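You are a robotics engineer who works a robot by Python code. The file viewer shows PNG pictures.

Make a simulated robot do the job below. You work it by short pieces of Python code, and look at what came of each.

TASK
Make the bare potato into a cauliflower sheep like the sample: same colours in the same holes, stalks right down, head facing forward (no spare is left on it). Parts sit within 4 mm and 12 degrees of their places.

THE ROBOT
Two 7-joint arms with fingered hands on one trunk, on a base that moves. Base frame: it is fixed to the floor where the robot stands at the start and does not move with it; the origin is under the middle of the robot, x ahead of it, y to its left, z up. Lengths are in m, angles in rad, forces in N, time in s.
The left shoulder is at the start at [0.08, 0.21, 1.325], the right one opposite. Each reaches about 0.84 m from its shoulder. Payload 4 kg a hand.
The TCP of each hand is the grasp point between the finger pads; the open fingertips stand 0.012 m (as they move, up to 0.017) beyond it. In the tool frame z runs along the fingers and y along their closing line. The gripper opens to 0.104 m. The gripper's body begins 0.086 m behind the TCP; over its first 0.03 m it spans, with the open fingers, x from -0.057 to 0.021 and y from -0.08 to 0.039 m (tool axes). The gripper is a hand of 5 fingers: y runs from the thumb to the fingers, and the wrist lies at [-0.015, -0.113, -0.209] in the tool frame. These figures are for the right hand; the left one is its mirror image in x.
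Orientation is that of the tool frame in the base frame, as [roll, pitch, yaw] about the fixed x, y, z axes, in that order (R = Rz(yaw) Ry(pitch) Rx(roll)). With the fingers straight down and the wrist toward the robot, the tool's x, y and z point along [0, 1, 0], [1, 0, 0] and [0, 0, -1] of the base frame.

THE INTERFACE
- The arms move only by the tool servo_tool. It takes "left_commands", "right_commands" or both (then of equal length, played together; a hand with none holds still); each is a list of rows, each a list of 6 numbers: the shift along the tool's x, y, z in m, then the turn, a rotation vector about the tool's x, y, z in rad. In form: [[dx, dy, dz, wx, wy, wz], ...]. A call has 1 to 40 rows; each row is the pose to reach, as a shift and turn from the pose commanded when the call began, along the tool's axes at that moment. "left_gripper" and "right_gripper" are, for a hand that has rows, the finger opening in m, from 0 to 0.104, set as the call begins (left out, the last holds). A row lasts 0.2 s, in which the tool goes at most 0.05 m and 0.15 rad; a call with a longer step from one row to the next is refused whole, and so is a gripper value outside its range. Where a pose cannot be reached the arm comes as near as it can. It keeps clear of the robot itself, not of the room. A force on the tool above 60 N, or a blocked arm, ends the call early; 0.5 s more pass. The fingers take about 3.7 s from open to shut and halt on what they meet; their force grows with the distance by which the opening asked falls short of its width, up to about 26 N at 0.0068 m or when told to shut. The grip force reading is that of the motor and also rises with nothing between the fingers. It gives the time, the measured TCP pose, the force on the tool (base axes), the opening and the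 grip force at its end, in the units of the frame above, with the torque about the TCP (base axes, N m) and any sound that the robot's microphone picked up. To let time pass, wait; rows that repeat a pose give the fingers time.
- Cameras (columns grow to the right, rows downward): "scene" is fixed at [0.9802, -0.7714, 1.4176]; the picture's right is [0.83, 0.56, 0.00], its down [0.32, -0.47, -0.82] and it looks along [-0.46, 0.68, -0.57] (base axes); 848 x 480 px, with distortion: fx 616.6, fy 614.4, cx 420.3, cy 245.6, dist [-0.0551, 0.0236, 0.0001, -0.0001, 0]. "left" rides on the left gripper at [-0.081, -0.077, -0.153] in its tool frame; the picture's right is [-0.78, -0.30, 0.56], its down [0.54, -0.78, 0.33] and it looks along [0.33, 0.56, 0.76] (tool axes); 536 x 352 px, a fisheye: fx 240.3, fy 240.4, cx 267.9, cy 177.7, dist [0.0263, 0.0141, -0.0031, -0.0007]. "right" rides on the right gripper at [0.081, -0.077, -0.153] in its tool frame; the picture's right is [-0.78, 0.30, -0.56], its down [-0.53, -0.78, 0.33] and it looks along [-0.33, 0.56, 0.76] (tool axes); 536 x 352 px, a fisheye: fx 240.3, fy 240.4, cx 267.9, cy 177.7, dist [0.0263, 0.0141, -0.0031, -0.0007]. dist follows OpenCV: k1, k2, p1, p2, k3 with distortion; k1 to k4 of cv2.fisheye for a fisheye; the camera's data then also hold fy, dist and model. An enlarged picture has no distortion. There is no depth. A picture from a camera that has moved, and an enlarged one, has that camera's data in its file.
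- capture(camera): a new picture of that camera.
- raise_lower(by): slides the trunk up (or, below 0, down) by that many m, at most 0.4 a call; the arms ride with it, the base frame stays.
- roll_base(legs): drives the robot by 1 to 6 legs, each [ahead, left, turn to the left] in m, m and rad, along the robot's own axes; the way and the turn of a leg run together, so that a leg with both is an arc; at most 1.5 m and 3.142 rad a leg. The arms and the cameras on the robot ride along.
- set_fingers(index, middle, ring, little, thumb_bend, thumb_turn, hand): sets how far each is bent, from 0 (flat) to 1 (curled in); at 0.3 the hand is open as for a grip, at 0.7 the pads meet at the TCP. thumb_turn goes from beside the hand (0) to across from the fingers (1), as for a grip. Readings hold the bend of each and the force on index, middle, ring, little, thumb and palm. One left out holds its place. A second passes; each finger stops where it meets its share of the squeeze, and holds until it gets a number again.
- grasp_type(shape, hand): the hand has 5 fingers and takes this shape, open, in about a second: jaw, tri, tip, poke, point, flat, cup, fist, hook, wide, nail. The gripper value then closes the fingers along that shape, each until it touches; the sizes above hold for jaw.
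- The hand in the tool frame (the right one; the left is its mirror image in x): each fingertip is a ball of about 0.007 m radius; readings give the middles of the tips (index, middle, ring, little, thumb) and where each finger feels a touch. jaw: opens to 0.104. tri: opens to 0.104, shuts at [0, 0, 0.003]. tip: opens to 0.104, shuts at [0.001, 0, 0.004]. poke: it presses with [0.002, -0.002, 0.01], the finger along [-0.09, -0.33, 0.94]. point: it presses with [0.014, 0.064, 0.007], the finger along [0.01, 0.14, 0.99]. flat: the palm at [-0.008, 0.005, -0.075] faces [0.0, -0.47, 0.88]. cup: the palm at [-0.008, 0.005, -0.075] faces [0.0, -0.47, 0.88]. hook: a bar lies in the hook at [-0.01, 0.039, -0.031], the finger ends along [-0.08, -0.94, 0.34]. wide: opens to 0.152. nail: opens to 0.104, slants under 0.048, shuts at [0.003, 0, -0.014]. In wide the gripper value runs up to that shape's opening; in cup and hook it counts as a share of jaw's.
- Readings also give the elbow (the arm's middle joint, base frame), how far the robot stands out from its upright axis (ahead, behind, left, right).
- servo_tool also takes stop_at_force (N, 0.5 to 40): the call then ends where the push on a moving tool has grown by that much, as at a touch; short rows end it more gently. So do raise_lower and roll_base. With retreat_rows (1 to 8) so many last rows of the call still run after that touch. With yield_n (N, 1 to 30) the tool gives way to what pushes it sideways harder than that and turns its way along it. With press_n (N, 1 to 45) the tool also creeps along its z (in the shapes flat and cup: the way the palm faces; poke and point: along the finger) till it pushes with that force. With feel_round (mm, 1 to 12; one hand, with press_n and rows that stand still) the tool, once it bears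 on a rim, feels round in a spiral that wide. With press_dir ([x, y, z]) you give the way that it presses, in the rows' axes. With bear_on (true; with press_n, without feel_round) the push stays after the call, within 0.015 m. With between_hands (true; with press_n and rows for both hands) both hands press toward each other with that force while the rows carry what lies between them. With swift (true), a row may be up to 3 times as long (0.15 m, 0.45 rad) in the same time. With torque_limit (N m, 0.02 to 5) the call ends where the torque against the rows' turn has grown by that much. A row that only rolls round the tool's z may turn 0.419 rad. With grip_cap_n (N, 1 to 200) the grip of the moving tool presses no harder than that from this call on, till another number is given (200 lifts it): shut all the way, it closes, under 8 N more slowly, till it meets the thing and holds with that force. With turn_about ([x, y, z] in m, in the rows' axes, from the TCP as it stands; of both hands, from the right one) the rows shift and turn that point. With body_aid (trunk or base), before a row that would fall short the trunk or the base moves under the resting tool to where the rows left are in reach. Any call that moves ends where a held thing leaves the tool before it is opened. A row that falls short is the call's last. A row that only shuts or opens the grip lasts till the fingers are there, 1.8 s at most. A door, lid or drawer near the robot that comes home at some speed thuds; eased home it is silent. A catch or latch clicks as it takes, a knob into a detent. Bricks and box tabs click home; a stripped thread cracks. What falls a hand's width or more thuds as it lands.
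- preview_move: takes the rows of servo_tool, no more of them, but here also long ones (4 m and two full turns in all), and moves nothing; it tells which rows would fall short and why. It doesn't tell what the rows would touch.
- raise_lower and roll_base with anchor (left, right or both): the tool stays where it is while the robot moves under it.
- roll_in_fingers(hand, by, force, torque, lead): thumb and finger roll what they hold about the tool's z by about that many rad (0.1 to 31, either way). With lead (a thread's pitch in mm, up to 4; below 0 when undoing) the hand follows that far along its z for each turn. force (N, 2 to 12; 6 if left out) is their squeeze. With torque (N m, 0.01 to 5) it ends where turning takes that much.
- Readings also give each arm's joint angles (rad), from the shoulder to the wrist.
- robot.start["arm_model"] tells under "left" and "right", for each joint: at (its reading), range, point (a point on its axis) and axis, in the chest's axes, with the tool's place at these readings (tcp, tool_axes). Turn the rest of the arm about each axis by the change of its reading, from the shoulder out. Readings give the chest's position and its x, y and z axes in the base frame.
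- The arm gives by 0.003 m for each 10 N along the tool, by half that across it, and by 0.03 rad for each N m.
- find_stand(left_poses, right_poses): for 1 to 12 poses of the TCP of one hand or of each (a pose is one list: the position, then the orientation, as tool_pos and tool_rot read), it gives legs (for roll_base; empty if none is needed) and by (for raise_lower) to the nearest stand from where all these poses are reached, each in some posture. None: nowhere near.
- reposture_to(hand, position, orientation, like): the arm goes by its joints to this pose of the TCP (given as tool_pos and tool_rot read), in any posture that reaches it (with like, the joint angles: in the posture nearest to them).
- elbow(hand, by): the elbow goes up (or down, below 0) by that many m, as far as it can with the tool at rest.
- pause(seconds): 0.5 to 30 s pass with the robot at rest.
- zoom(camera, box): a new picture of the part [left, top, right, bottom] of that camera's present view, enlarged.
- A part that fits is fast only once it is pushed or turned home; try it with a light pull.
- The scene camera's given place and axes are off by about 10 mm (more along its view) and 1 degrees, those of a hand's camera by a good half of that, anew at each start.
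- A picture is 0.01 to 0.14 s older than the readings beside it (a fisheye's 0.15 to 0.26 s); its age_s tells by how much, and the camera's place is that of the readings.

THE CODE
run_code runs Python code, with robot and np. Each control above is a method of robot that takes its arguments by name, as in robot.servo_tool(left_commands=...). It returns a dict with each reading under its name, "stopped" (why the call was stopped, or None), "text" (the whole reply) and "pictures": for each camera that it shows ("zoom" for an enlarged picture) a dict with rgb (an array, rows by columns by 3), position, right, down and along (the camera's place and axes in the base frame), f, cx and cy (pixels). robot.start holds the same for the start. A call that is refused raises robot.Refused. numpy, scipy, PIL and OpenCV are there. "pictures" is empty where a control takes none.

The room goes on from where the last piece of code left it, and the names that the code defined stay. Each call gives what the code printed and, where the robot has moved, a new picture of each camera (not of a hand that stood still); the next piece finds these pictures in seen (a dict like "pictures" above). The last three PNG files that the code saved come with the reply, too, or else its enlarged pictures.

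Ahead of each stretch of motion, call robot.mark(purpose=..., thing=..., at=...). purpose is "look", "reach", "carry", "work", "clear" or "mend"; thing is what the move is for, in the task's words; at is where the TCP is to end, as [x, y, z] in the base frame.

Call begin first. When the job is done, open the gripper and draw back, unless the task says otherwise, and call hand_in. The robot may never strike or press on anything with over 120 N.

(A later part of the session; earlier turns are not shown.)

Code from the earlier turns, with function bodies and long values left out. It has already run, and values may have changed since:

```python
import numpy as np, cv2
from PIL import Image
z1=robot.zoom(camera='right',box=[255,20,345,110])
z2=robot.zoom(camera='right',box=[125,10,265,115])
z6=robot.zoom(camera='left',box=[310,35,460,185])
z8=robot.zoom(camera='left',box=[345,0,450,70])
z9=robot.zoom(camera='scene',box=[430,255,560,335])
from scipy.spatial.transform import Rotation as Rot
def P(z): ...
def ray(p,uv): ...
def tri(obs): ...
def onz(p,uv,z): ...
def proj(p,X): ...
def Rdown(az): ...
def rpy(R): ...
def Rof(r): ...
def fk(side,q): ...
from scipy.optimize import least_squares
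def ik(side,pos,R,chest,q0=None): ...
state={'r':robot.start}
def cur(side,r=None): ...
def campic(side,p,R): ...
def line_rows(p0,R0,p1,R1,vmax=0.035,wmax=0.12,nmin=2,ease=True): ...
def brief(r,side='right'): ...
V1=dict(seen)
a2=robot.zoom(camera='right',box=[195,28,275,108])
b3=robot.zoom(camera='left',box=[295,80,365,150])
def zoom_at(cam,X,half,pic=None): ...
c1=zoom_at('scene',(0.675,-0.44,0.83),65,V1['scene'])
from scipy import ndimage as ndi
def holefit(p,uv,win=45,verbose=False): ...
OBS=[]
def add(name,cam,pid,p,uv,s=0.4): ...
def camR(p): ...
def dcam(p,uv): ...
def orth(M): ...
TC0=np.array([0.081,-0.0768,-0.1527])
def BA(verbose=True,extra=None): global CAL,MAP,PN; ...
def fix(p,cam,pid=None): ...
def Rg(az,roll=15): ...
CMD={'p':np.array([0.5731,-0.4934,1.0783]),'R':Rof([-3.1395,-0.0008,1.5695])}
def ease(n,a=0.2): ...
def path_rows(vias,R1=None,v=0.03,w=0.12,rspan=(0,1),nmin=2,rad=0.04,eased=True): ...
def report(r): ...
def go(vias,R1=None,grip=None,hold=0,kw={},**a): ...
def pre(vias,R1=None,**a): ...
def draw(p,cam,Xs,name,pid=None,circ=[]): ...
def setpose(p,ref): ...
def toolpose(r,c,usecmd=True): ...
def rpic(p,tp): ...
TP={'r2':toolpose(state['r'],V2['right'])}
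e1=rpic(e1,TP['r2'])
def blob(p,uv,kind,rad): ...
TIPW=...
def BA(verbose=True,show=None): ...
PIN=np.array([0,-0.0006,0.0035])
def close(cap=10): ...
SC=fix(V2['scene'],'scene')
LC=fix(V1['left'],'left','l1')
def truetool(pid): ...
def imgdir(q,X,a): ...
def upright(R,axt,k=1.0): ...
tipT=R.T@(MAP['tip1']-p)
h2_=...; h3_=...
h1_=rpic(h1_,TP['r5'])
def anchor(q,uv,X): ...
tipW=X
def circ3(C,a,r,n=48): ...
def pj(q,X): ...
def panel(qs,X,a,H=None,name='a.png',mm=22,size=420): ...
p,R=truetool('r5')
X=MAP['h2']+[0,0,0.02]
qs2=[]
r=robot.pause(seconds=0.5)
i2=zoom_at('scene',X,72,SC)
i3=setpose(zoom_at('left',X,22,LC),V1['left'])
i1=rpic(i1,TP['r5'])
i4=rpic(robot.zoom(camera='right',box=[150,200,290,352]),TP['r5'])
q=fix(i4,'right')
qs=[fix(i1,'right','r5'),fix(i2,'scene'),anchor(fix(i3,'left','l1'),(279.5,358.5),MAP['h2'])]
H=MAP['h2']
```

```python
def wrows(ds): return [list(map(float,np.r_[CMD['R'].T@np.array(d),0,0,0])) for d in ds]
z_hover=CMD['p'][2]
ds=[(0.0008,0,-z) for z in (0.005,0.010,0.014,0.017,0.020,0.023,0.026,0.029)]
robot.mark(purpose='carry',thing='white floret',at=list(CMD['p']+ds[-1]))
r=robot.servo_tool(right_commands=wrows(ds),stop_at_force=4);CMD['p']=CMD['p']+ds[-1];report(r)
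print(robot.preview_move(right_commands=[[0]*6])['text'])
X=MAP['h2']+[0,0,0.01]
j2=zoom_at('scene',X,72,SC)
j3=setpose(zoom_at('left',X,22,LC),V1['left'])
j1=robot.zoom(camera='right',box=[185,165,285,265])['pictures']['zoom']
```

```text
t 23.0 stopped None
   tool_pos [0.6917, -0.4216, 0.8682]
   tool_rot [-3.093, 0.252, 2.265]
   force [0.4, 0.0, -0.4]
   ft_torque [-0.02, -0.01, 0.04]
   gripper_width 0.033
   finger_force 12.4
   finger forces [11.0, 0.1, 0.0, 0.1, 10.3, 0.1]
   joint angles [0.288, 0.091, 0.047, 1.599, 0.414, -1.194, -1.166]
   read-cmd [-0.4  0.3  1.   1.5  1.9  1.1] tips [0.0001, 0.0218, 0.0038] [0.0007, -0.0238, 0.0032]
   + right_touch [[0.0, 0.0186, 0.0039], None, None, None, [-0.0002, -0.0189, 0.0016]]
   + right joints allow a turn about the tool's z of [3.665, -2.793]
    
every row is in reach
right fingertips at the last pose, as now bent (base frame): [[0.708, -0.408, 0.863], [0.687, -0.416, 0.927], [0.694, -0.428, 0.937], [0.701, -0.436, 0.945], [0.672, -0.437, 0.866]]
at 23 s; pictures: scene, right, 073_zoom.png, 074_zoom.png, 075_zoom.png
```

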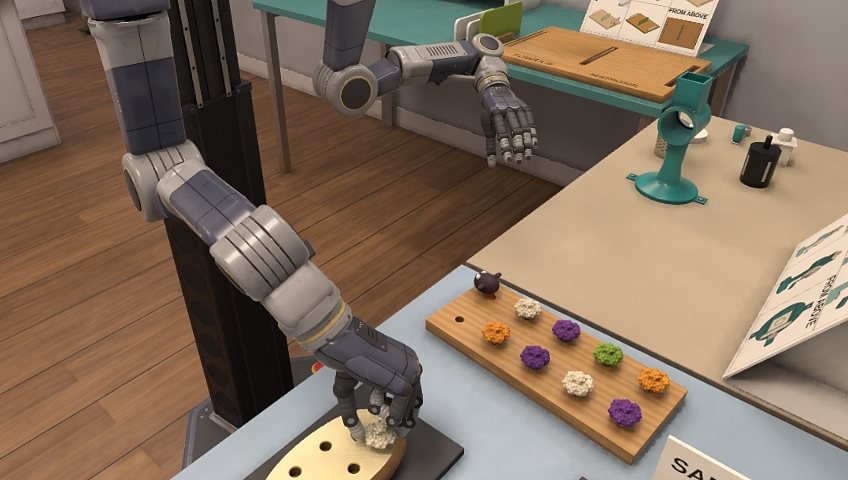

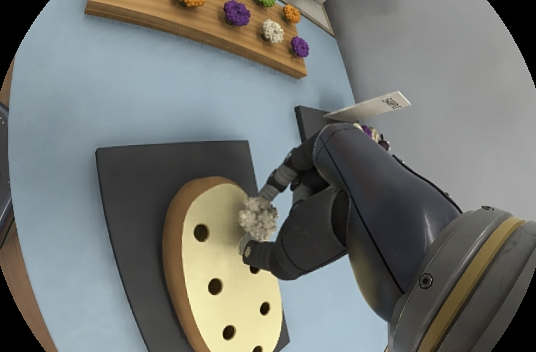

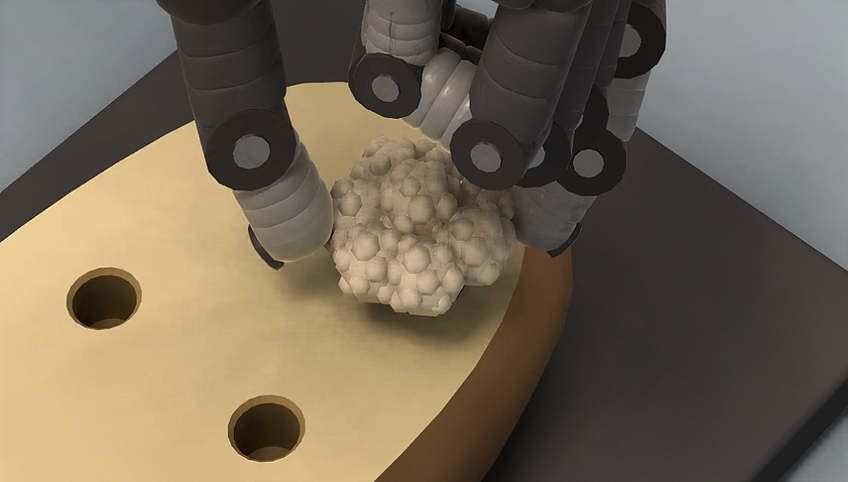

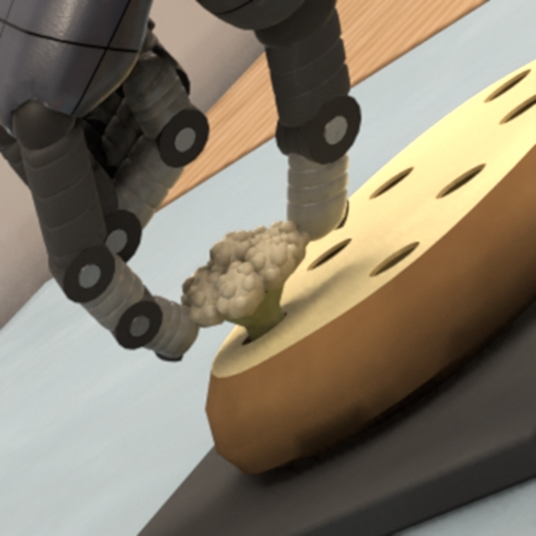

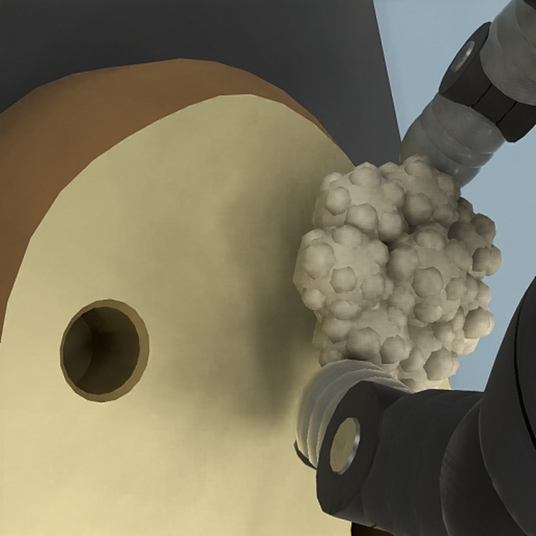

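```python
ds=[(0,0,-z) for z in (0.001,0.002,0.003,0.003,0.003)]
robot.mark(purpose='work',thing='white floret',at=list(CMD['p']+ds[-1]))
r=robot.servo_tool(right_commands=wrows(ds),stop_at_force=12);CMD['p']=CMD['p']+ds[-1];report(r)
print(r['text'][-300:])
k3=setpose(zoom_at('left',X,22,LC),V1['left'])
k1=robot.zoom(camera='right',box=[185,165,285,265])['pictures']['zoom']
k4=setpose(zoom_at('left',MAP['s_o'],22,LC),V1['left'])
```

```text
t 24.1 stopped None
   tool_pos [0.6907, -0.4213, 0.8657]
   tool_rot [-3.093, 0.253, 2.265]
   force [0.4, 0.4, 2.8]
   ft_torque [-0.04, -0.04, 0.02]
   gripper_width 0.033
   finger_force 12.2
   finger forces [11.2, 0.0, 0.0, 0.1, 11.0, 0.1]
   joint angles [0.288, 0.091, 0.045, 1.595, 0.414, -1.187, -1.168]
   read-cmd [-1.4  0.6  1.5  0.7  1.2  1.1] tips [0.0001, 0.0218, 0.0038] [0.0007, -0.0238, 0.0032]
   + left_mean force [0.38, 0.12, -0.25]
   + right_mean force [0.48, -0.22, 3.02]
   + right_touch [[0.0006, 0.0189, 0.0034], None, None, None, [-0.0006, -0.0195, 0.0026]]
   + right joints allow a turn about the tool's z of [3.665, -2.793]
    
turn about the tool's z of: [3.665, -2.793]
trunk travel left (down, up): [-0.7, 0.14]
robot x, y, heading: [0.2195, -0.1503, -0.004]
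stands out: [0.518, 0.27, 0.514, 0.361]
chest position: [0.2205, -0.1489, 1.3254]
chest axes: [[1.0, -0.0019, -0.0012], [0.0019, 1.0, -0.0003], [0.0012, 0.0003, 1.0]]
at 24 s; pictures: scene, 078_zoom.png, 079_zoom.png, 080_zoom.png
```

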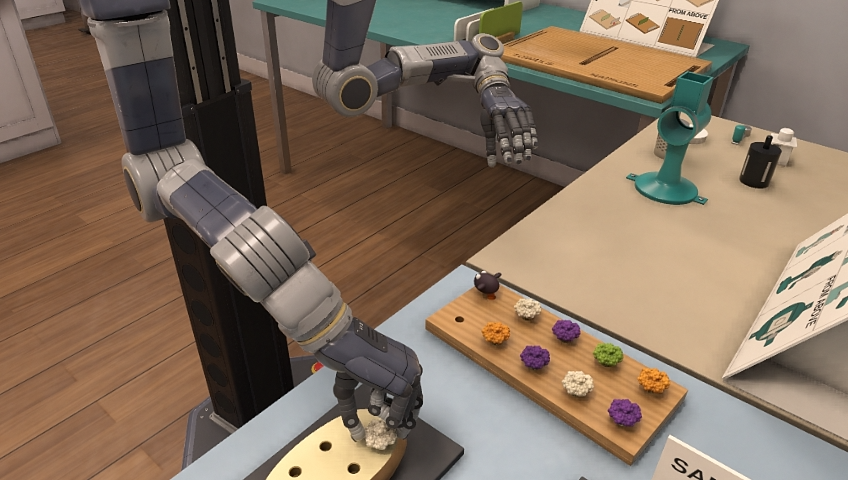

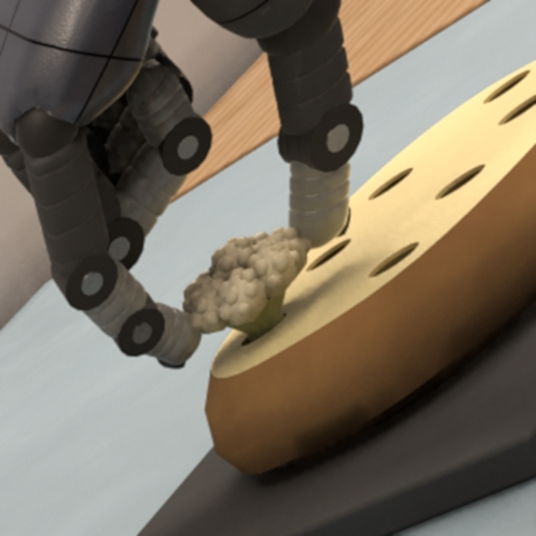

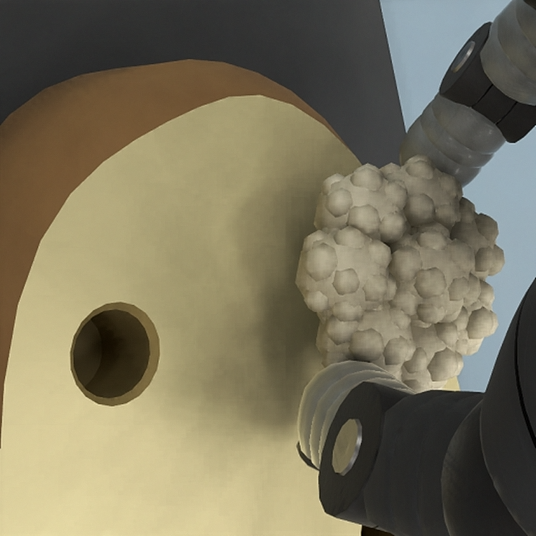

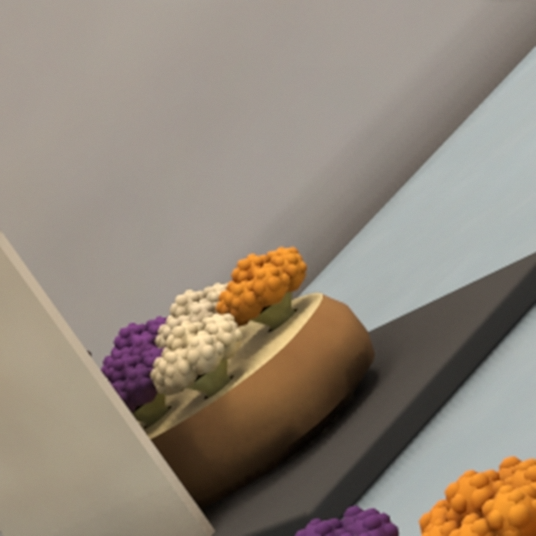

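```python
q=fix(c1,'scene');H4=MAP['h4']
for d in (0.001,0.012,0.013,0.014,0.015,0.016,0.018): print(d,pj(q,circ3(H4-[0,0,d],[0,0,1],0.0059))[:,1].min())
g=c1['rgb'].astype(float).mean(2);print([(y,int(g[y,376:382].mean())) for y in range(364,442,2)])
ds=[(0,0,-z) for z in (0.001,0.002,0.002,0.002)]
r=robot.servo_tool(right_commands=wrows(ds),stop_at_force=10);CMD['p']=CMD['p']+ds[-1];report(r)
l3=setpose(zoom_at('left',X,22,LC),V1['left'])
l1=robot.zoom(camera='right',box=[185,165,285,265])['pictures']['zoom']
def shift(a,b,box):
    x0,y0,x1,y1=box;A=cv2.cvtColor(P(a)['rgb'],cv2.COLOR_RGB2GRAY).astype(np.float32);B=cv2.cvtColor(P(b)['rgb'],cv2.COLOR_RGB2GRAY).astype(np.float32)
    m=cv2.matchTemplate(B,A[y0:y1,x0:x1],cv2.TM_CCOEFF_NORMED);j,i=np.unravel_index(m.argmax(),m.shape)
    sx=(m[j,i-1]-m[j,i+1])/(2*(m[j,i-1]-2*m[j,i]+m[j,i+1]));sy=(m[j-1,i]-m[j+1,i])/(2*(m[j-1,i]-2*m[j,i]+m[j+1,i]))
    return np.array([i+sx-x0,j+sy-y0]),m.max()
print(shift(k3,l3,(205,250,280,310)),shift(j3,k3,(205,245,280,305)),shift(k3,l3,(360,160,500,290)))
```

```text
0.001 374.8754611084619
0.012 415.6821537604503
0.013 419.35321491667196
0.014 423.01790897558817
0.015 426.6762524875094
0.016 430.3282619454367
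0.018 437.6133443862434
[(364, 205), (366, 118), (368, 109), (370, 108), (372, 105), (374, 102), (376, 37), (378, 43), (380, 40), (382, 40), (384, 39), (386, 38), (388, 38), (390, 36), (392, 35), (394, 33), (396, 32), (398, 31), (400, 31), (402, 30), (404, 29), (406, 29), (408, 30), (410, 28), (412, 29), (414, 29), (416, 28), (418, 29), (420, 29), (422, 26), (424, 59), (426, 57), (428, 58), (430, 58), (432, 58), (434, 60), (436, 59), (438, 79), (440, 210)]
t 25.1 stopped None
   tool_pos [0.6906, -0.4214, 0.8669]
   tool_rot [-3.095, 0.256, 2.265]
   force [-0.5, -0.1, 6.8]
   ft_torque [0.0, 0.02, -0.02]
   gripper_width 0.0328
   finger_force 11.9
   finger forces [11.3, 0.1, 0.0, 0.0, 12.0, 0.0]
   joint angles [0.286, 0.091, 0.045, 1.592, 0.412, -1.182, -1.168]
   read-cmd [-1.5  0.5  4.7 -0.4 -2.2  1.6] tips [0.0001, 0.0218, 0.0038] [-0.0009, -0.0243, 0.0025]
   + left_mean force [-0.1, -0.3, -0.31]
   + right_mean force [-0.28, -0.53, 6.76]
   + right_touch [[-0.0001, 0.0177, 0.0038], None, None, None, [-0.0006, -0.0192, 0.0026]]
   + right joints allow a turn about the tool's z of [3.665, -2.618]
    
(array([-0.62  ,  0.6976]), np.float32(0.98241866)) (array([2.1189, 6.4283]), np.float32(0.9770041)) (array([0.1077, 0.1075]), np.float32(0.9995755))
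at 25 s; pictures: scene, 083_zoom.png, 084_zoom.png
```

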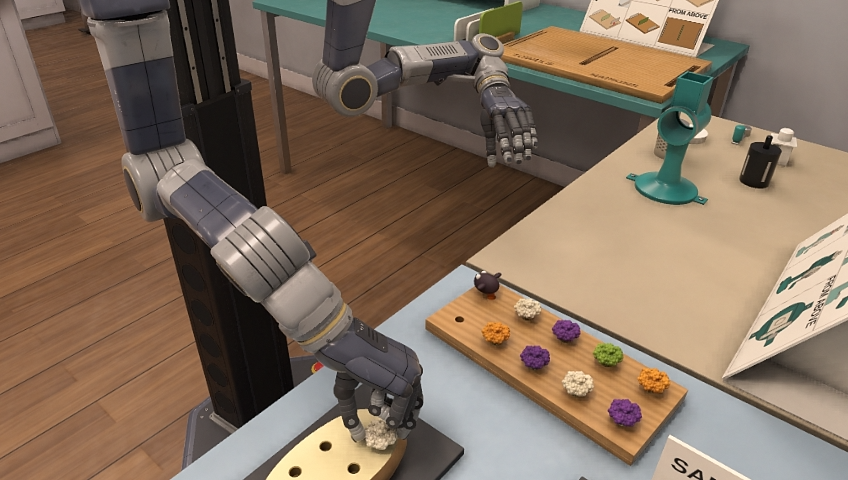

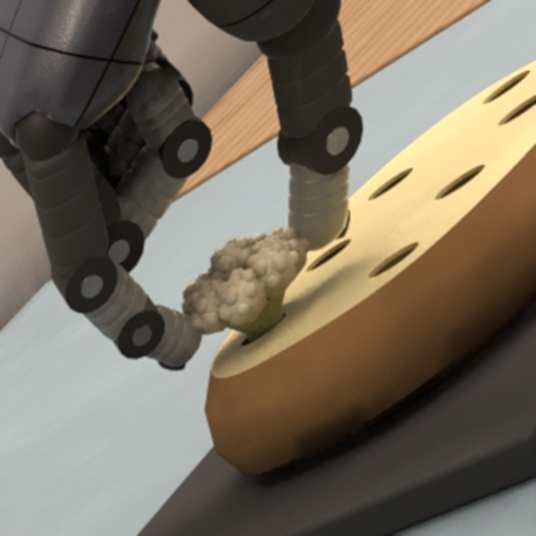

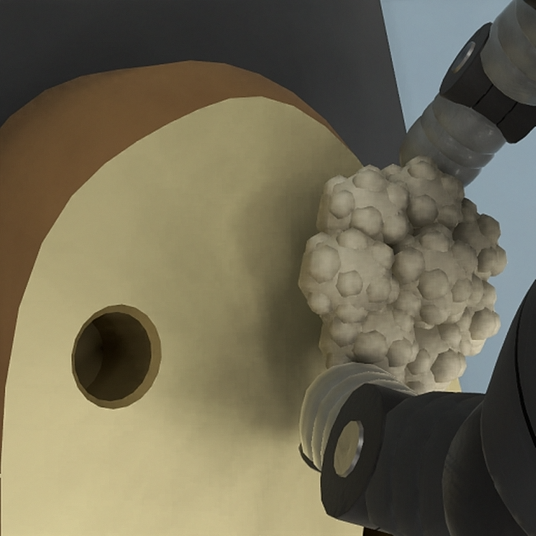

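```python
ds=[(0,0,z) for z in (0.002,0.004,0.0055,0.0055,0.0055)]
robot.mark(purpose='work',thing='white floret',at=list(CMD['p']+ds[-1]))
r=robot.servo_tool(right_commands=wrows(ds));CMD['p']=CMD['p']+ds[-1];report(r)
m3=setpose(zoom_at('left',X,22,LC),V1['left'])
print(shift(l3,m3,(205,250,280,310)),shift(l3,m3,(360,160,500,290)))
```

```text
t 26.3 stopped None
   tool_pos [0.6895, -0.4209, 0.8685]
   tool_rot [-3.092, 0.254, 2.268]
   force [0.7, 0.6, -0.7]
   ft_torque [-0.04, -0.03, 0.04]
   gripper_width 0.033
   finger_force 12.0
   finger forces [11.4, 0.0, 0.0, 0.0, 10.8, 0.0]
   joint angles [0.288, 0.091, 0.045, 1.6, 0.412, -1.196, -1.164]
   read-cmd [-2.6  1.   0.8 -0.7  1.3  3.9] tips [0.0001, 0.0218, 0.0038] [-0.0002, -0.0241, 0.0029]
   + left_mean force [-0.08, 0.19, 0.27]
   + right_mean force [0.21, 0.03, 0.0]
   + right_touch [[0.0001, 0.0178, 0.0042], None, None, None, [-0.0018, -0.0191, 0.0023]]
   + right joints allow a turn about the tool's z of [3.665, -2.793]
    
(array([ 0.2584, -3.7468]), np.float32(0.97710377)) (array([ 1.6633, -1.1726]), np.float32(0.99807245))
at 26 s; pictures: scene, 087_zoom.png
```

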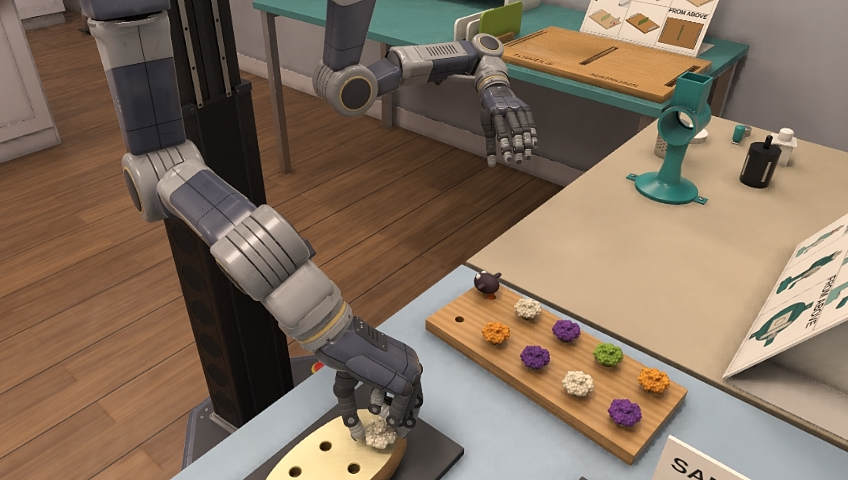

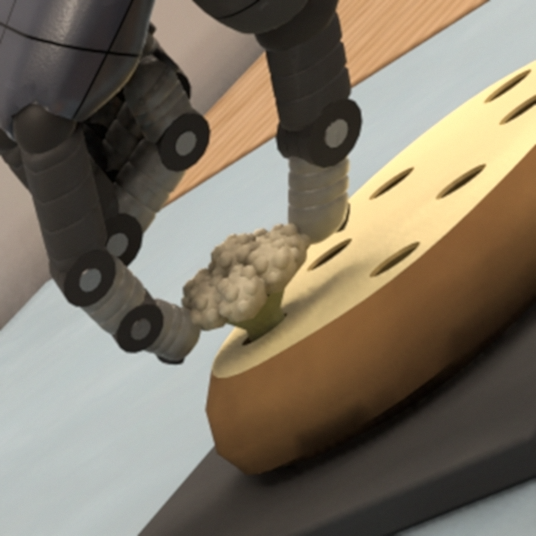

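```python
ds=[(0,0,-z) for z in (0.001,0.003,0.005,0.007,0.0085,0.0085,0.0085)]
robot.mark(purpose='work',thing='white floret',at=list(CMD['p']+ds[-1]))
r=robot.servo_tool(right_commands=wrows(ds),stop_at_force=22,right_gripper=0.0,grip_cap_n=22);CMD['p']=CMD['p']+ds[-1];report(r)
print([l for l in r['text'].splitlines() if not l.startswith(('left','right_'))])
n3=setpose(zoom_at('left',X,22,LC),V1['left'])
n1=robot.zoom(camera='right',box=[185,165,285,265])['pictures']['zoom']
print(shift(l3,n3,(205,250,280,310)),shift(l3,n3,(360,160,500,290)))
ds=[(0,0,z) for z in (0.003,0.006,0.009,0.009,0.009)]
r=robot.servo_tool(right_commands=wrows(ds));CMD['p']=CMD['p']+ds[-1];report(r)
m3=setpose(zoom_at('left',X,22,LC),V1['left'])
print(shift(l3,m3,(205,250,280,310)),shift(l3,m3,(360,160,500,290)))
```

```text
t 27.9 stopped None
   tool_pos [0.6919, -0.4204, 0.8649]
   tool_rot [-3.096, 0.258, 2.265]
   force [-0.6, -0.6, 10.5]
   ft_torque [-0.03, 0.06, 0.01]
   gripper_width 0.0299
   finger_force 21.9
   finger forces [20.3, 0.0, 0.1, 0.1, 21.8, 0.1]
   joint angles [0.286, 0.091, 0.045, 1.59, 0.414, -1.178, -1.169]
   read-cmd [-0.2  1.5  5.7 -1.3 -4.2  1.9] tips [-0.0004, 0.0201, 0.0037] [-0.0016, -0.0228, 0.002]
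   + left_mean force [0.56, -0.42, -0.23]
   + right_mean force [-1.04, -0.81, 9.79]
   + right_touch [[0.0005, 0.0178, 0.0042], None, None, None, [-0.0008, -0.0193, 0.0015]]
   + right joints allow a turn about the tool's z of [3.665, -2.618]
    
['clock: 27.9', "right joints allow a turn about the tool's z of: [3.665, -2.618]", 'trunk travel left (down, up): [-0.7, 0.14]', 'robot x, y, heading: [0.2194, -0.1503, -0.004]', 'stands out: [0.518, 0.27, 0.515, 0.36]', 'chest position: [0.2198, -0.1473, 1.3247]', 'chest axes: [[1.0, -0.0019, -0.0003], [0.0019, 1.0, -0.0006], [0.0003, 0.0006, 1.0]]']
(array([-2.3894,  2.7226]), np.float32(0.97614145)) (array([-0.1791,  0.9357]), np.float32(0.9987973))
t 29.0 stopped None
   tool_pos [0.6908, -0.4213, 0.8696]
   tool_rot [-3.089, 0.254, 2.268]
   force [-0.2, 0.3, 0.7]
   ft_torque [-0.01, -0.01, 0.0]
   gripper_width 0.0302
   finger_force 22.1
   finger forces [20.0, 0.0, 0.1, 0.0, 19.9, 0.1]
   joint angles [0.286, 0.093, 0.045, 1.602, 0.41, -1.197, -1.162]
   read-cmd [-1.3  0.6  1.4 -2.5  3.5  3.1] tips [0.0005, 0.022, 0.0039] [0.0006, -0.0229, 0.0017]
   + left_mean force [-0.04, 0.14, 0.19]
   + right_mean force [0.19, 0.03, -0.18]
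   + right_touch [[0.0002, 0.0175, 0.0039], None, None, None, [-0.0005, -0.019, 0.002]]
   + right joints allow a turn about the tool's z of [3.665, -2.793]
    
(array([-1.7273, -4.8538]), np.float32(0.98106974)) (array([0.3516, 0.1672]), np.float32(0.99702686))
at 29 s; pictures: scene, 090_zoom.png, 091_zoom.png, 093_zoom.png
```

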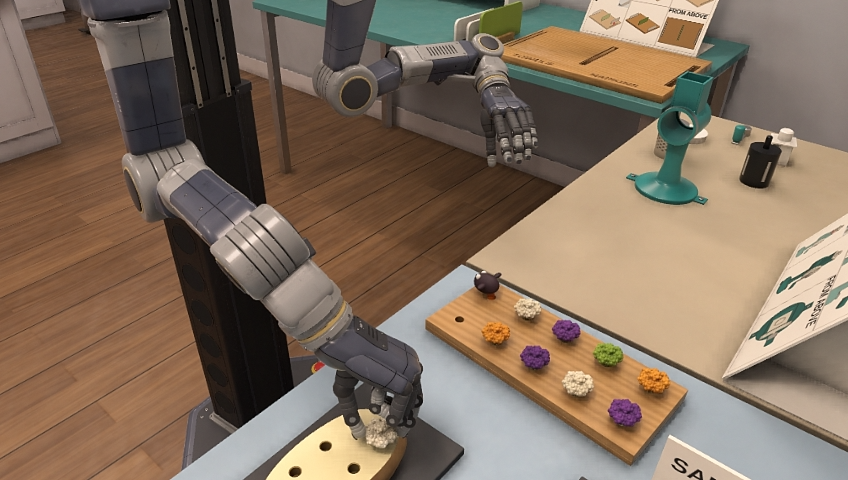

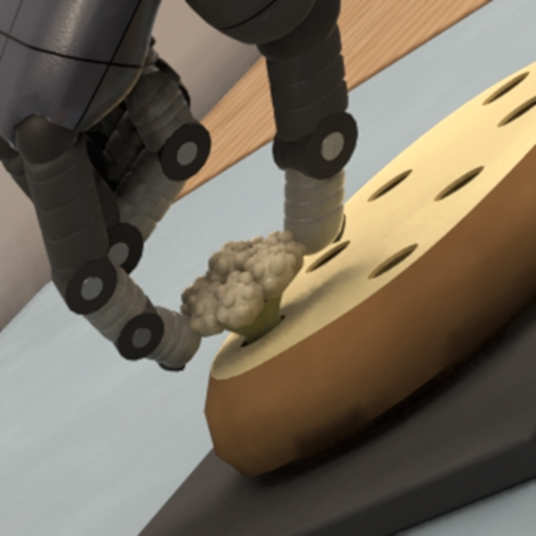

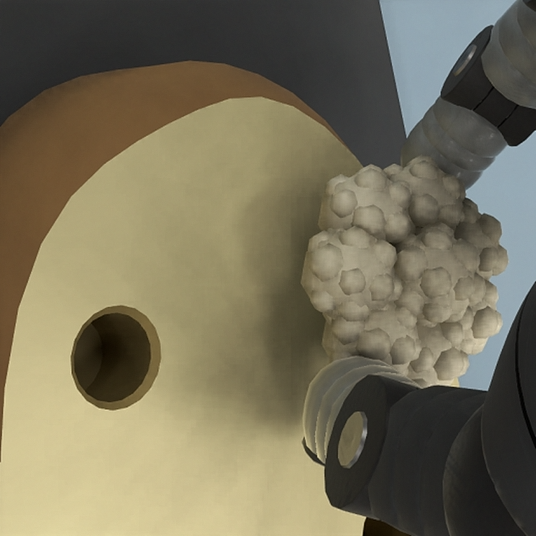

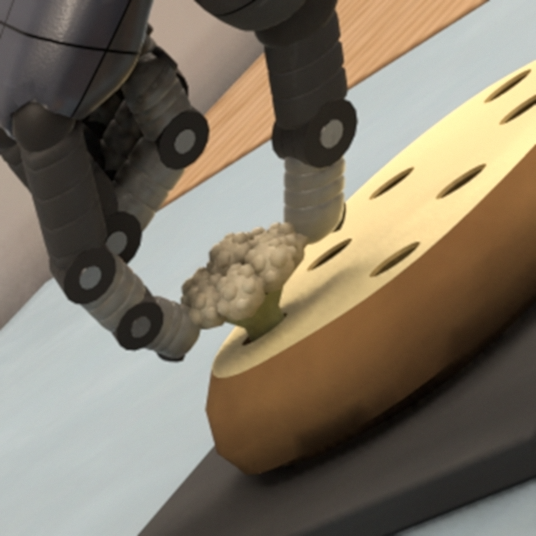

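```python
o2_=zoom_at('scene',MAP['head'],70,SC)
o3_=setpose(zoom_at('left',MAP['head']+[0,-0.02,0],27,LC),V1['left'])
QE=fix(e1,'right','r2');QS=fix(z9,'scene');QL=fix(b3,'left','l1');QZ=fix(z2,'right','r0');Q6=fix(z6,'left','l0')
F={}
for n,o in dict(eyeR=[(QE,(182,97)),(QS,(355,108)),(QL,(253,292)),(Q6,(178,455))],eyeL=[(QE,(189,142)),(QS,(321,130)),(QL,(283,258)),(Q6,(198,447))],
     earR=[(QE,(219,67)),(QS,(438,122)),(QL,(185,340)),(Q6,(150,444)),(QZ,(156,265))],earL=[(QE,(238,185)),(QS,(342,186)),(QL,(272,241)),(Q6,(208,421)),(QZ,(204,312))],
     c=[(QE,(196.5,132)),(QS,(372,170)),(QL,(261,311)),(Q6,(184,443)),(QZ,(169,299))]).items():
    F[n],e=tri(o);print(n,F[n],(np.array(e)*1000).round(1))
for a,b in (('eyeR','eyeL'),('earR','earL')):
    d=F[b]-F[a];print(np.degrees(np.arctan2(d[1],d[0]))-90+360,np.linalg.norm(d),d[2],(F[a]+F[b])/2-F['c'])
print('tray axis',np.degrees(np.arctan2(*(MAP['p2']-MAP['w1'])[[1,0]])))
Q2=fix(a2,'right','r1');Q1=fix(z1,'right','r0');Q8=fix(z8,'left','l0')
G={}
for n,o in dict(earL=[(Q2,(368,173)),(Q1,(283,225))],earR=[(Q2,(427,233)),(Q1,(319,266)),(Q8,(187,58))]).items():
    G[n],e=tri(o);print(n,G[n],e,G[n]-MAP['s_head'])
```

```text
eyeR [ 0.6345 -0.0911  0.8494] [0.  0.2 0.2 0.2]
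eyeL [ 0.6322 -0.1041  0.8494] [0.3 0.1 0.2 0.3]
earR [ 0.6536 -0.0821  0.8471] [0.4 0.4 0.1 0.9 0.9]
earL [ 0.6461 -0.1195  0.8475] [0.1 0.8 0.1 0.5 0.6]
c [ 0.6441 -0.0995  0.8393] [0.7 0.6 0.4 0.5 0.9]
169.69601336176527 0.013163372058562474 -1.3417052629138837e-05 [-0.0108  0.0019  0.01  ]
168.67679467131137 0.03816534121575271 0.00039295208232359435 [ 0.0057 -0.0013  0.008 ]
tray axis -10.748596264779557
earL [ 1.075  -0.398   0.8727] [np.float64(0.00014856640087043457), np.float64(0.00014856640087055405)] [-0.0021  0.0194  0.0041]
earR [ 1.0719 -0.435   0.8721] [np.float64(0.00026212445720011834), np.float64(0.0004360411742701429), np.float64(0.0002721555325062226)] [-0.0053 -0.0177  0.0034]
at 29 s; pictures: 095_zoom.png, 096_zoom.png
```

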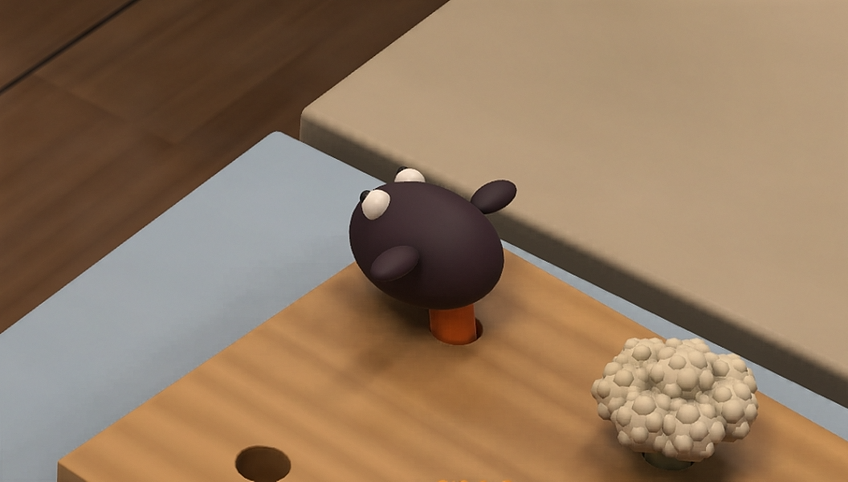

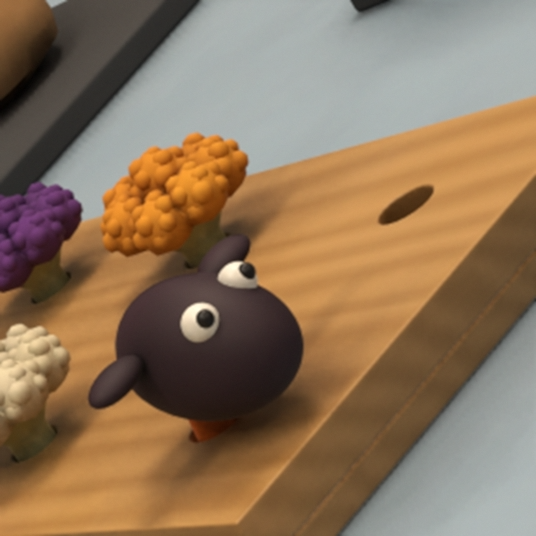

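```python
def sil(q,uv,rad,thr=95):
    im=q['rgb'].astype(int);hsv=cv2.cvtColor(q['rgb'],cv2.COLOR_RGB2HSV)
    m=(im[...,2]>=im[...,1]-7)&(im.max(2)<thr+30)&(im[...,0]>im[...,1]+2)
    yy,xx=np.mgrid[:im.shape[0],:im.shape[1]];m&=(xx-uv[0])**2+(yy-uv[1])**2<rad**2
    m=ndi.binary_fill_holes(ndi.binary_closing(m,iterations=2));k=cv2.getStructuringElement(cv2.MORPH_ELLIPSE,(int(rad*.45)|1,)*2);m=cv2.morphologyEx(m.astype(np.uint8),cv2.MORPH_OPEN,k)
    return max(cv2.findContours(m,cv2.RETR_EXTERNAL,cv2.CHAIN_APPROX_NONE)[0],key=len)[::4,0].astype(float)
def Rhead(az,pit,roll=0): return Rot.from_euler('ZYX',[az,pit,roll],degrees=True).as_matrix()
def ell_res(q,uv,c,R,ax):
    d=np.column_stack([(uv[:,0]-q['cx'])/q['f'],(uv[:,1]-q['cy'])/q['f'],np.ones(len(uv))])@camR(q).T
    o=(q['position']-c)@R/ax;d=d@R/ax;d/=np.linalg.norm(d,axis=1)[:,None]
    return (np.linalg.norm(np.cross(o,d),axis=1)-1)*16
QO=fix(o2_,'scene');QO3=anchor(fix(o3_,'left','l1'),(406.5,205),MAP['t_w1'])
SS=[(q,sil(q,uv,rad)) for q,uv,rad in ((QE,(196,132),80),(QO,(426,245),92),(QO3,(210,345),108),(QZ,(169,299),40))]
def f(x): return np.concatenate([ell_res(q,uv,x[:3],Rhead(169.2,x[3]),x[4:7]) for q,uv in SS])
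s=least_squares(f,np.r_[F['c'],10,.02,.015,.015],loss='cauchy',f_scale=0.3,x_scale=[1e-3]*3+[1]+[1e-3]*3);print(s.x,np.median(abs(s.fun)))
HC,HP,HAX=s.x[:3],s.x[3],s.x[4:7]
# stalk direction from its edges in the scene view
th=onz(QO,(456,330),0.820);print('tray hole',th,th-HC)
for pit in (0,5,10,13,15): print(pit,imgdir(QO,th,Rhead(169.2,pit)[:,2]))
im=cv2.resize(o2_['rgb'][290:360,410:500],None,fx=8,fy=8,interpolation=cv2.INTER_CUBIC);Image.fromarray(im).save('a.png')
SS2=[(q,sil(q,uv,rad)) for q,uv,rad in ((Q2,(398,208),50),(Q1,(298,248),33))]
f2=lambda x: np.concatenate([ell_res(q,uv,x[:3],Rhead(-7,x[3]),HAX) for q,uv in SS2])
s2=least_squares(f2,np.r_[MAP['s_head'],0],loss='cauchy',f_scale=0.3,x_scale=[1e-3]*3+[1]);print('sample',s2.x,np.median(abs(s2.fun)))
```

```text
[ 0.6447 -0.0997  0.8399 14.2256  0.0209  0.0144  0.0144] 0.32105096195360083
tray hole [ 0.6565 -0.1024  0.82  ] [ 0.0118 -0.0027 -0.0199]
0 -84.24102230279856
5 -89.28282850276139
10 -93.93360195555084
13 -96.55808365220966
15 -98.24546969950887
sample [ 1.0794 -0.4176  0.8666  4.7439] 0.37703010828338357
at 29 s; pictures: a.png
```

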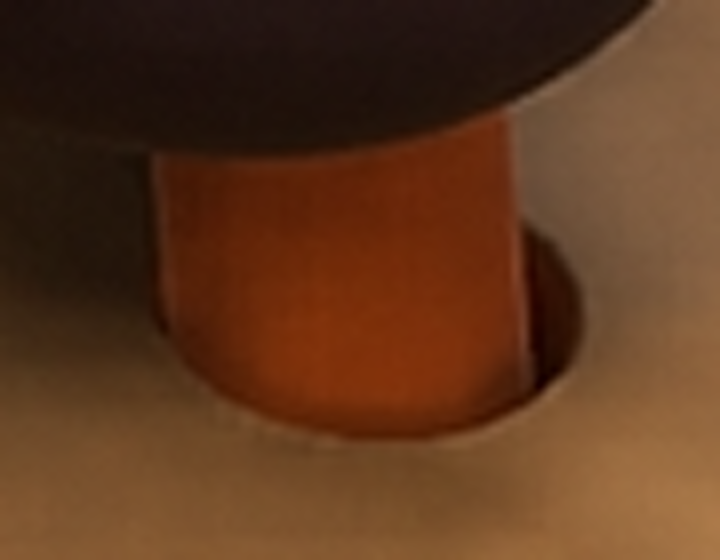

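```python
def Rtool_head(az,pit,roll=12):
    Rh=Rhead(az,pit);y=-Rh[:,0];z=-Rh[:,2];return np.column_stack([np.cross(y,z),y,z])@Rot.from_rotvec([0,-np.radians(roll),0]).as_matrix()
HC=np.array([0.6444,-0.0996,0.8396])
BIAS=np.array([-0.0011,0.0003,0.0002])   # true minus commanded
Rp=Rtool_head(169.2,13);gp=HC-Rp@PIN-BIAS
fw=(MAP['h5']+MAP['h6']-MAP['h1']-MAP['h2']);FWD=np.degrees(np.arctan2(fw[1],fw[0]));print('forward',FWD)
Rq=Rtool_head(FWD,0)
def absrow(p,R): return list(map(float,np.r_[CMD['R'].T@(p-CMD['p']),Rot.from_matrix(CMD['R'].T@R).as_rotvec()]))
print(robot.preview_move(right_commands=[absrow(CMD['p']+[0,0,.05],CMD['R']),absrow(gp+[0,0,.06],Rp),absrow(gp,Rp),absrow(gp+[0,0,.08],Rp),absrow(MAP['h7']+[0,-.006,.08],Rq),absrow(MAP['h7']+[0,-.006,.018],Rq)])['text'])
for p,R in ((gp,Rp),(MAP['h7']+[0,-.006,.02],Rq),(MAP['h7']+[0,-.006,.08],Rq)): print(ik('right',p,R,np.array([0.2205,-0.149,1.325]),state['r']['right_joint angles']),p+R@TC0)
```

```text
forward -96.30950901109239
every row is in reach
right fingertips at the last pose, as now bent (base frame): [[0.659, -0.527, 0.863], [0.652, -0.55, 0.926], [0.666, -0.554, 0.935], [0.677, -0.556, 0.943], [0.654, -0.571, 0.865]]
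(array([-0.6695,  0.3412, -0.5014,  1.1441, -0.736 , -1.4612,  1.3781]), np.float64(0.00014931394905410252), array([ 0.37  , -0.3138,  1.037 ])) [0.5635 0.0295 0.9547]
(array([ 0.6926,  0.5436,  0.1145,  1.018 ,  0.5705, -1.8144, -2.2442]), np.float64(0.00015268706808329232), array([ 0.406 , -0.4446,  1.0587])) [ 0.5388 -0.6132  1.0004]
(array([ 0.7203,  0.5742,  0.0603,  1.173 ,  0.6358, -1.956 , -2.114 ]), np.float64(0.00012867055658852988), array([ 0.4088, -0.4537,  1.063 ])) [ 0.5388 -0.6132  1.0604]
at 29 s; pictures: scene
```

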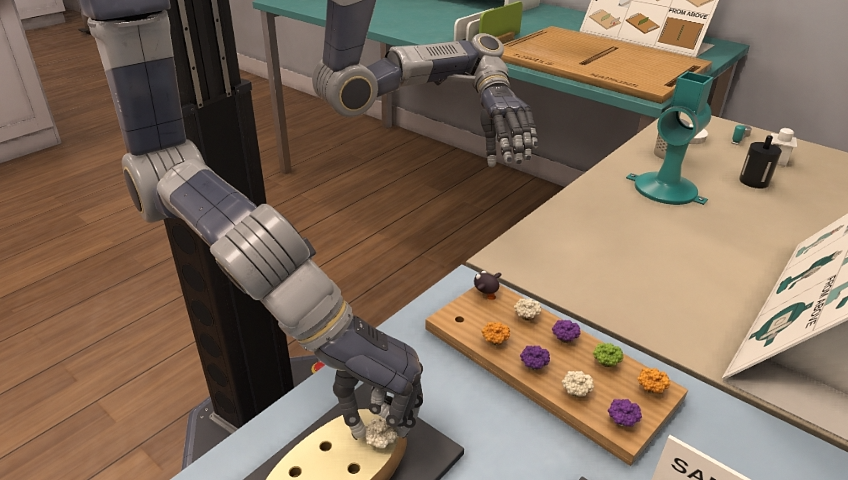

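```python
ds=[(0,0,-0.0015),(0,0,-0.003)]
robot.mark(purpose='work',thing='white floret',at=list(CMD['p']+ds[-1]))
r=robot.servo_tool(right_commands=wrows(ds));CMD['p']=CMD['p']+ds[-1];report(r)
robot.mark(purpose='clear',thing='white floret',at=list(CMD['p']))
r=robot.servo_tool(right_commands=[[0]*6],right_gripper=0.041);report(r)
up=Rhead(169.2,13)[:,2]
tgt=gp+up*0.02
vias=[CMD['p']+[0,0,0.05],gp+up*0.075,tgt]
robot.mark(purpose='reach',thing='head',at=list(gp))
r=go(vias,Rp,grip=0.056,rspan=(0.07,0.85),v=0.04,hold=1)
V6=r['pictures']
p1_=robot.zoom(camera='right',box=[185,155,305,275])['pictures']['zoom']
TP['r6']=toolpose(r,p1_);p1_=rpic(p1_,TP['r6'])
p2_=zoom_at('scene',HC+[0,0,.005],72,SC)
p3_=setpose(zoom_at('left',HC+[0,-0.01,0.005],32,LC),V1['left'])
T=[CMD['p']+BIAS+CMD['R']@np.array(r['right_fingertips'][i]) for i in (0,4)]
for p,c,n in ((p1_,'right','a.png'),(p2_,'scene','b.png'),(p3_,'left','c.png')):
    draw(p,c,[MAP['t_w1'],HC,F['eyeL'],F['eyeR']],n,circ=[(t,0.007) for t in T])
```

```text
t 29.9 stopped None
   tool_pos [0.6908, -0.421, 0.8679]
   tool_rot [-3.093, 0.252, 2.266]
   force [1.1, 0.0, 1.8]
   ft_torque [0.0, 0.01, 0.0]
   gripper_width 0.0302
   finger_force 21.7
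   finger forces [20.1, 0.1, 0.0, 0.0, 19.9, 0.0]
   joint angles [0.286, 0.091, 0.047, 1.595, 0.414, -1.189, -1.168]
   read-cmd [-1.3  0.9  2.7  1.5  1.9  2.1] tips [0.0005, 0.022, 0.0039] [0.0006, -0.0229, 0.0017]
   + right_touch [[-0.0003, 0.018, 0.0045], None, None, None, [-0.0002, -0.0186, 0.0019]]
   + right joints allow a turn about the tool's z of [3.665, -2.793]
    
t 31.2 stopped None
   tool_pos [0.6915, -0.4221, 0.8661]
   tool_rot [-3.091, 0.252, 2.267]
   force [-0.2, 0.4, -0.3]
   ft_torque [-0.02, 0.01, 0.04]
   gripper_width 0.0417
   finger_force 0.0
   finger forces [0.0, 0.0, 0.0, 0.0, 0.1, 0.0]
   joint angles [0.286, 0.091, 0.047, 1.593, 0.414, -1.189, -1.168]
   read-cmd [-0.6 -0.2  0.9  0.2  3.3  2.6] tips [-0.001, 0.0268, 0.0045] [-0.0003, -0.0283, 0.0035]
   + left_mean force [0.06, -0.06, -0.24]
   + right_mean force [0.16, -0.07, 0.79]
   + right joints allow a turn about the tool's z of [3.665, -2.793]
    
16 rows
t 34.7 stopped None
   tool_pos [0.6401, -0.0977, 0.8621]
   tool_rot [2.916, 0.207, 1.332]
   force [-0.1, -0.4, -0.8]
   ft_torque [-0.05, -0.02, -0.03]
   gripper_width 0.0536
   finger_force 0.0
   finger forces [0.1, 0.1, 0.1, 0.0, 0.1, 0.0]
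   joint angles [-0.567, 0.361, -0.668, 1.223, -0.668, -1.553, 1.368]
   read-cmd [-0.9  0.6 -0.3 -1.5  6.6 -3.8] tips [-0.0003, 0.0351, 0.0045] [-0.0009, -0.035, 0.0025]
   + right joints allow a turn about the tool's z of [1.571, -3.665]
    
cam-cmd [-1.6  1.1  0.5 -0.4  4.3 -4.2]
at 35 s; pictures: scene, right, a.png, b.png, c.png
```

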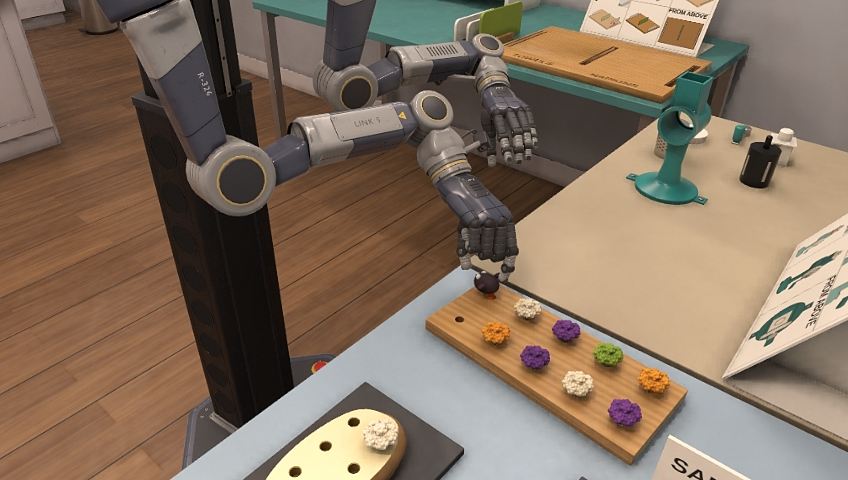

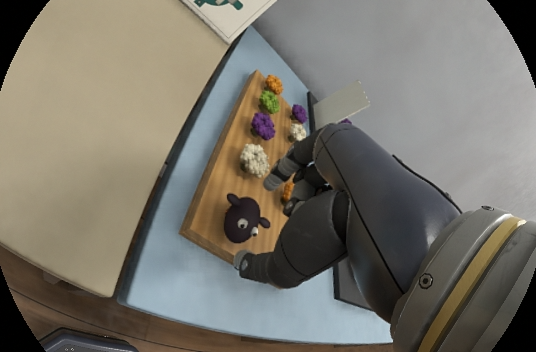

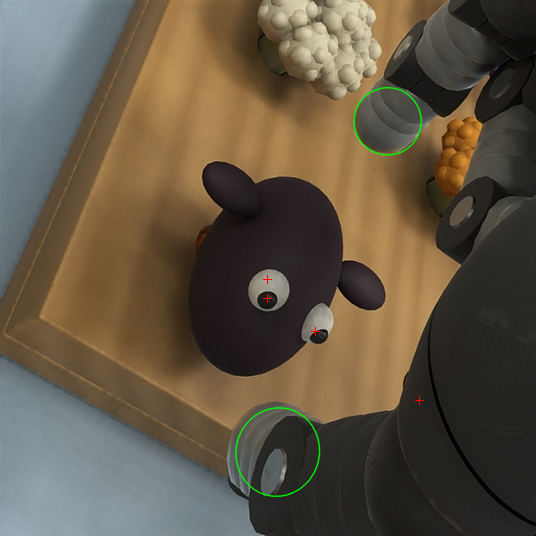

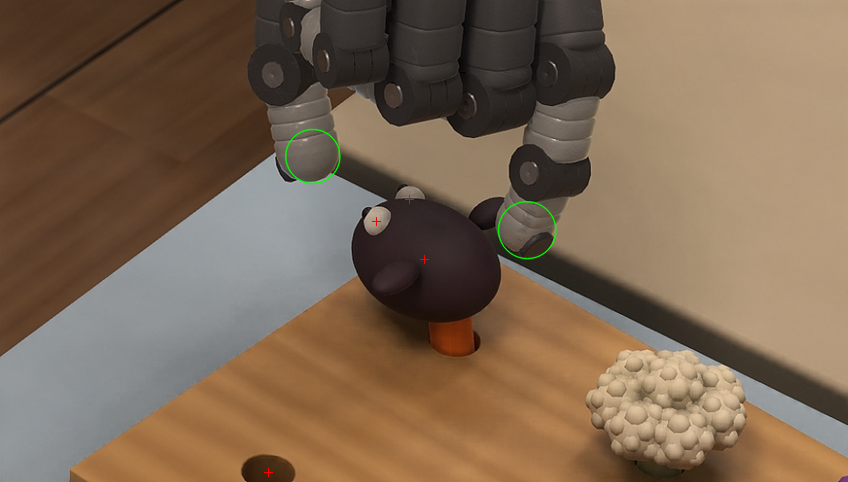

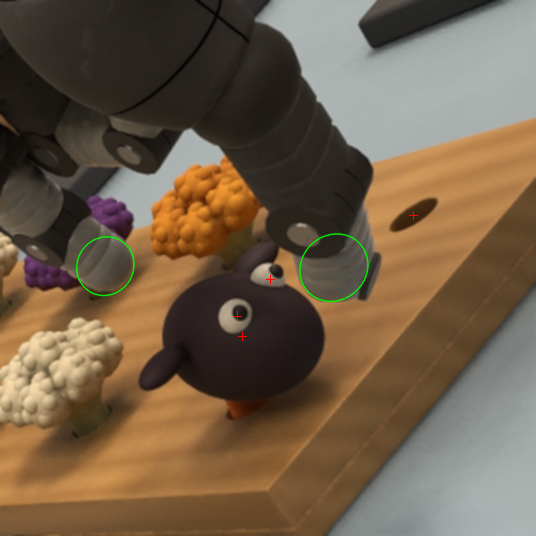

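```python
gp2=gp+[0.0006,-0.0004,0]
robot.mark(purpose='reach',thing='head',at=list(gp2))
r=go([gp2],v=0.01)
r=close(11)
q2=zoom_at('scene',HC+[0,0,.005],72,SC)
q3=setpose(zoom_at('left',HC+[0,-0.01,0.005],32,LC),V1['left'])
q1=robot.zoom(camera='right',box=[185,155,305,275])['pictures']['zoom']
```

```text
3 rows
t 35.5 stopped None
   tool_pos [0.6456, -0.0993, 0.8431]
   tool_rot [2.916, 0.205, 1.332]
   force [0.4, -0.5, 0.5]
   ft_torque [-0.03, 0.0, 0.02]
   gripper_width 0.0536
   finger_force 0.1
   finger forces [0.1, 0.0, 0.0, 0.1, 0.1, 0.0]
   joint angles [-0.569, 0.367, -0.667, 1.15, -0.668, -1.499, 1.41]
   read-cmd [-0.5  0.3  0.2  0.4  6.1 -3.8] tips [-0.0003, 0.0351, 0.0045] [-0.0009, -0.035, 0.0025]
   + right joints allow a turn about the tool's z of [1.222, -3.316]
    
t 37.0 stopped None
   tool_pos [0.6456, -0.0994, 0.8436]
   tool_rot [2.916, 0.205, 1.332]
   force [0.7, -0.1, 0.3]
   ft_torque [-0.01, -0.05, 0.03]
   gripper_width 0.0375
   finger_force 11.1
   finger forces [9.1, 0.1, 0.1, 0.0, 8.8, 0.1]
   joint angles [-0.569, 0.367, -0.667, 1.152, -0.668, -1.499, 1.408]
   read-cmd [-0.5  0.2  0.7  0.4  6.1 -3.8] tips [0.0007, 0.0245, 0.0039] [-0.0004, -0.0275, 0.0027]
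   + left_mean force [0.14, -0.2, -0.03]
   + right_mean force [0.0, -0.1, 0.27]
   + right_touch [[0.0025, 0.0206, 0.0046], None, None, None, [-0.0001, -0.0227, 0.0029]]
   + right joints allow a turn about the tool's z of [1.222, -3.316]
at 37 s; pictures: scene, right, 108_zoom.png, 109_zoom.png, 110_zoom.png
```

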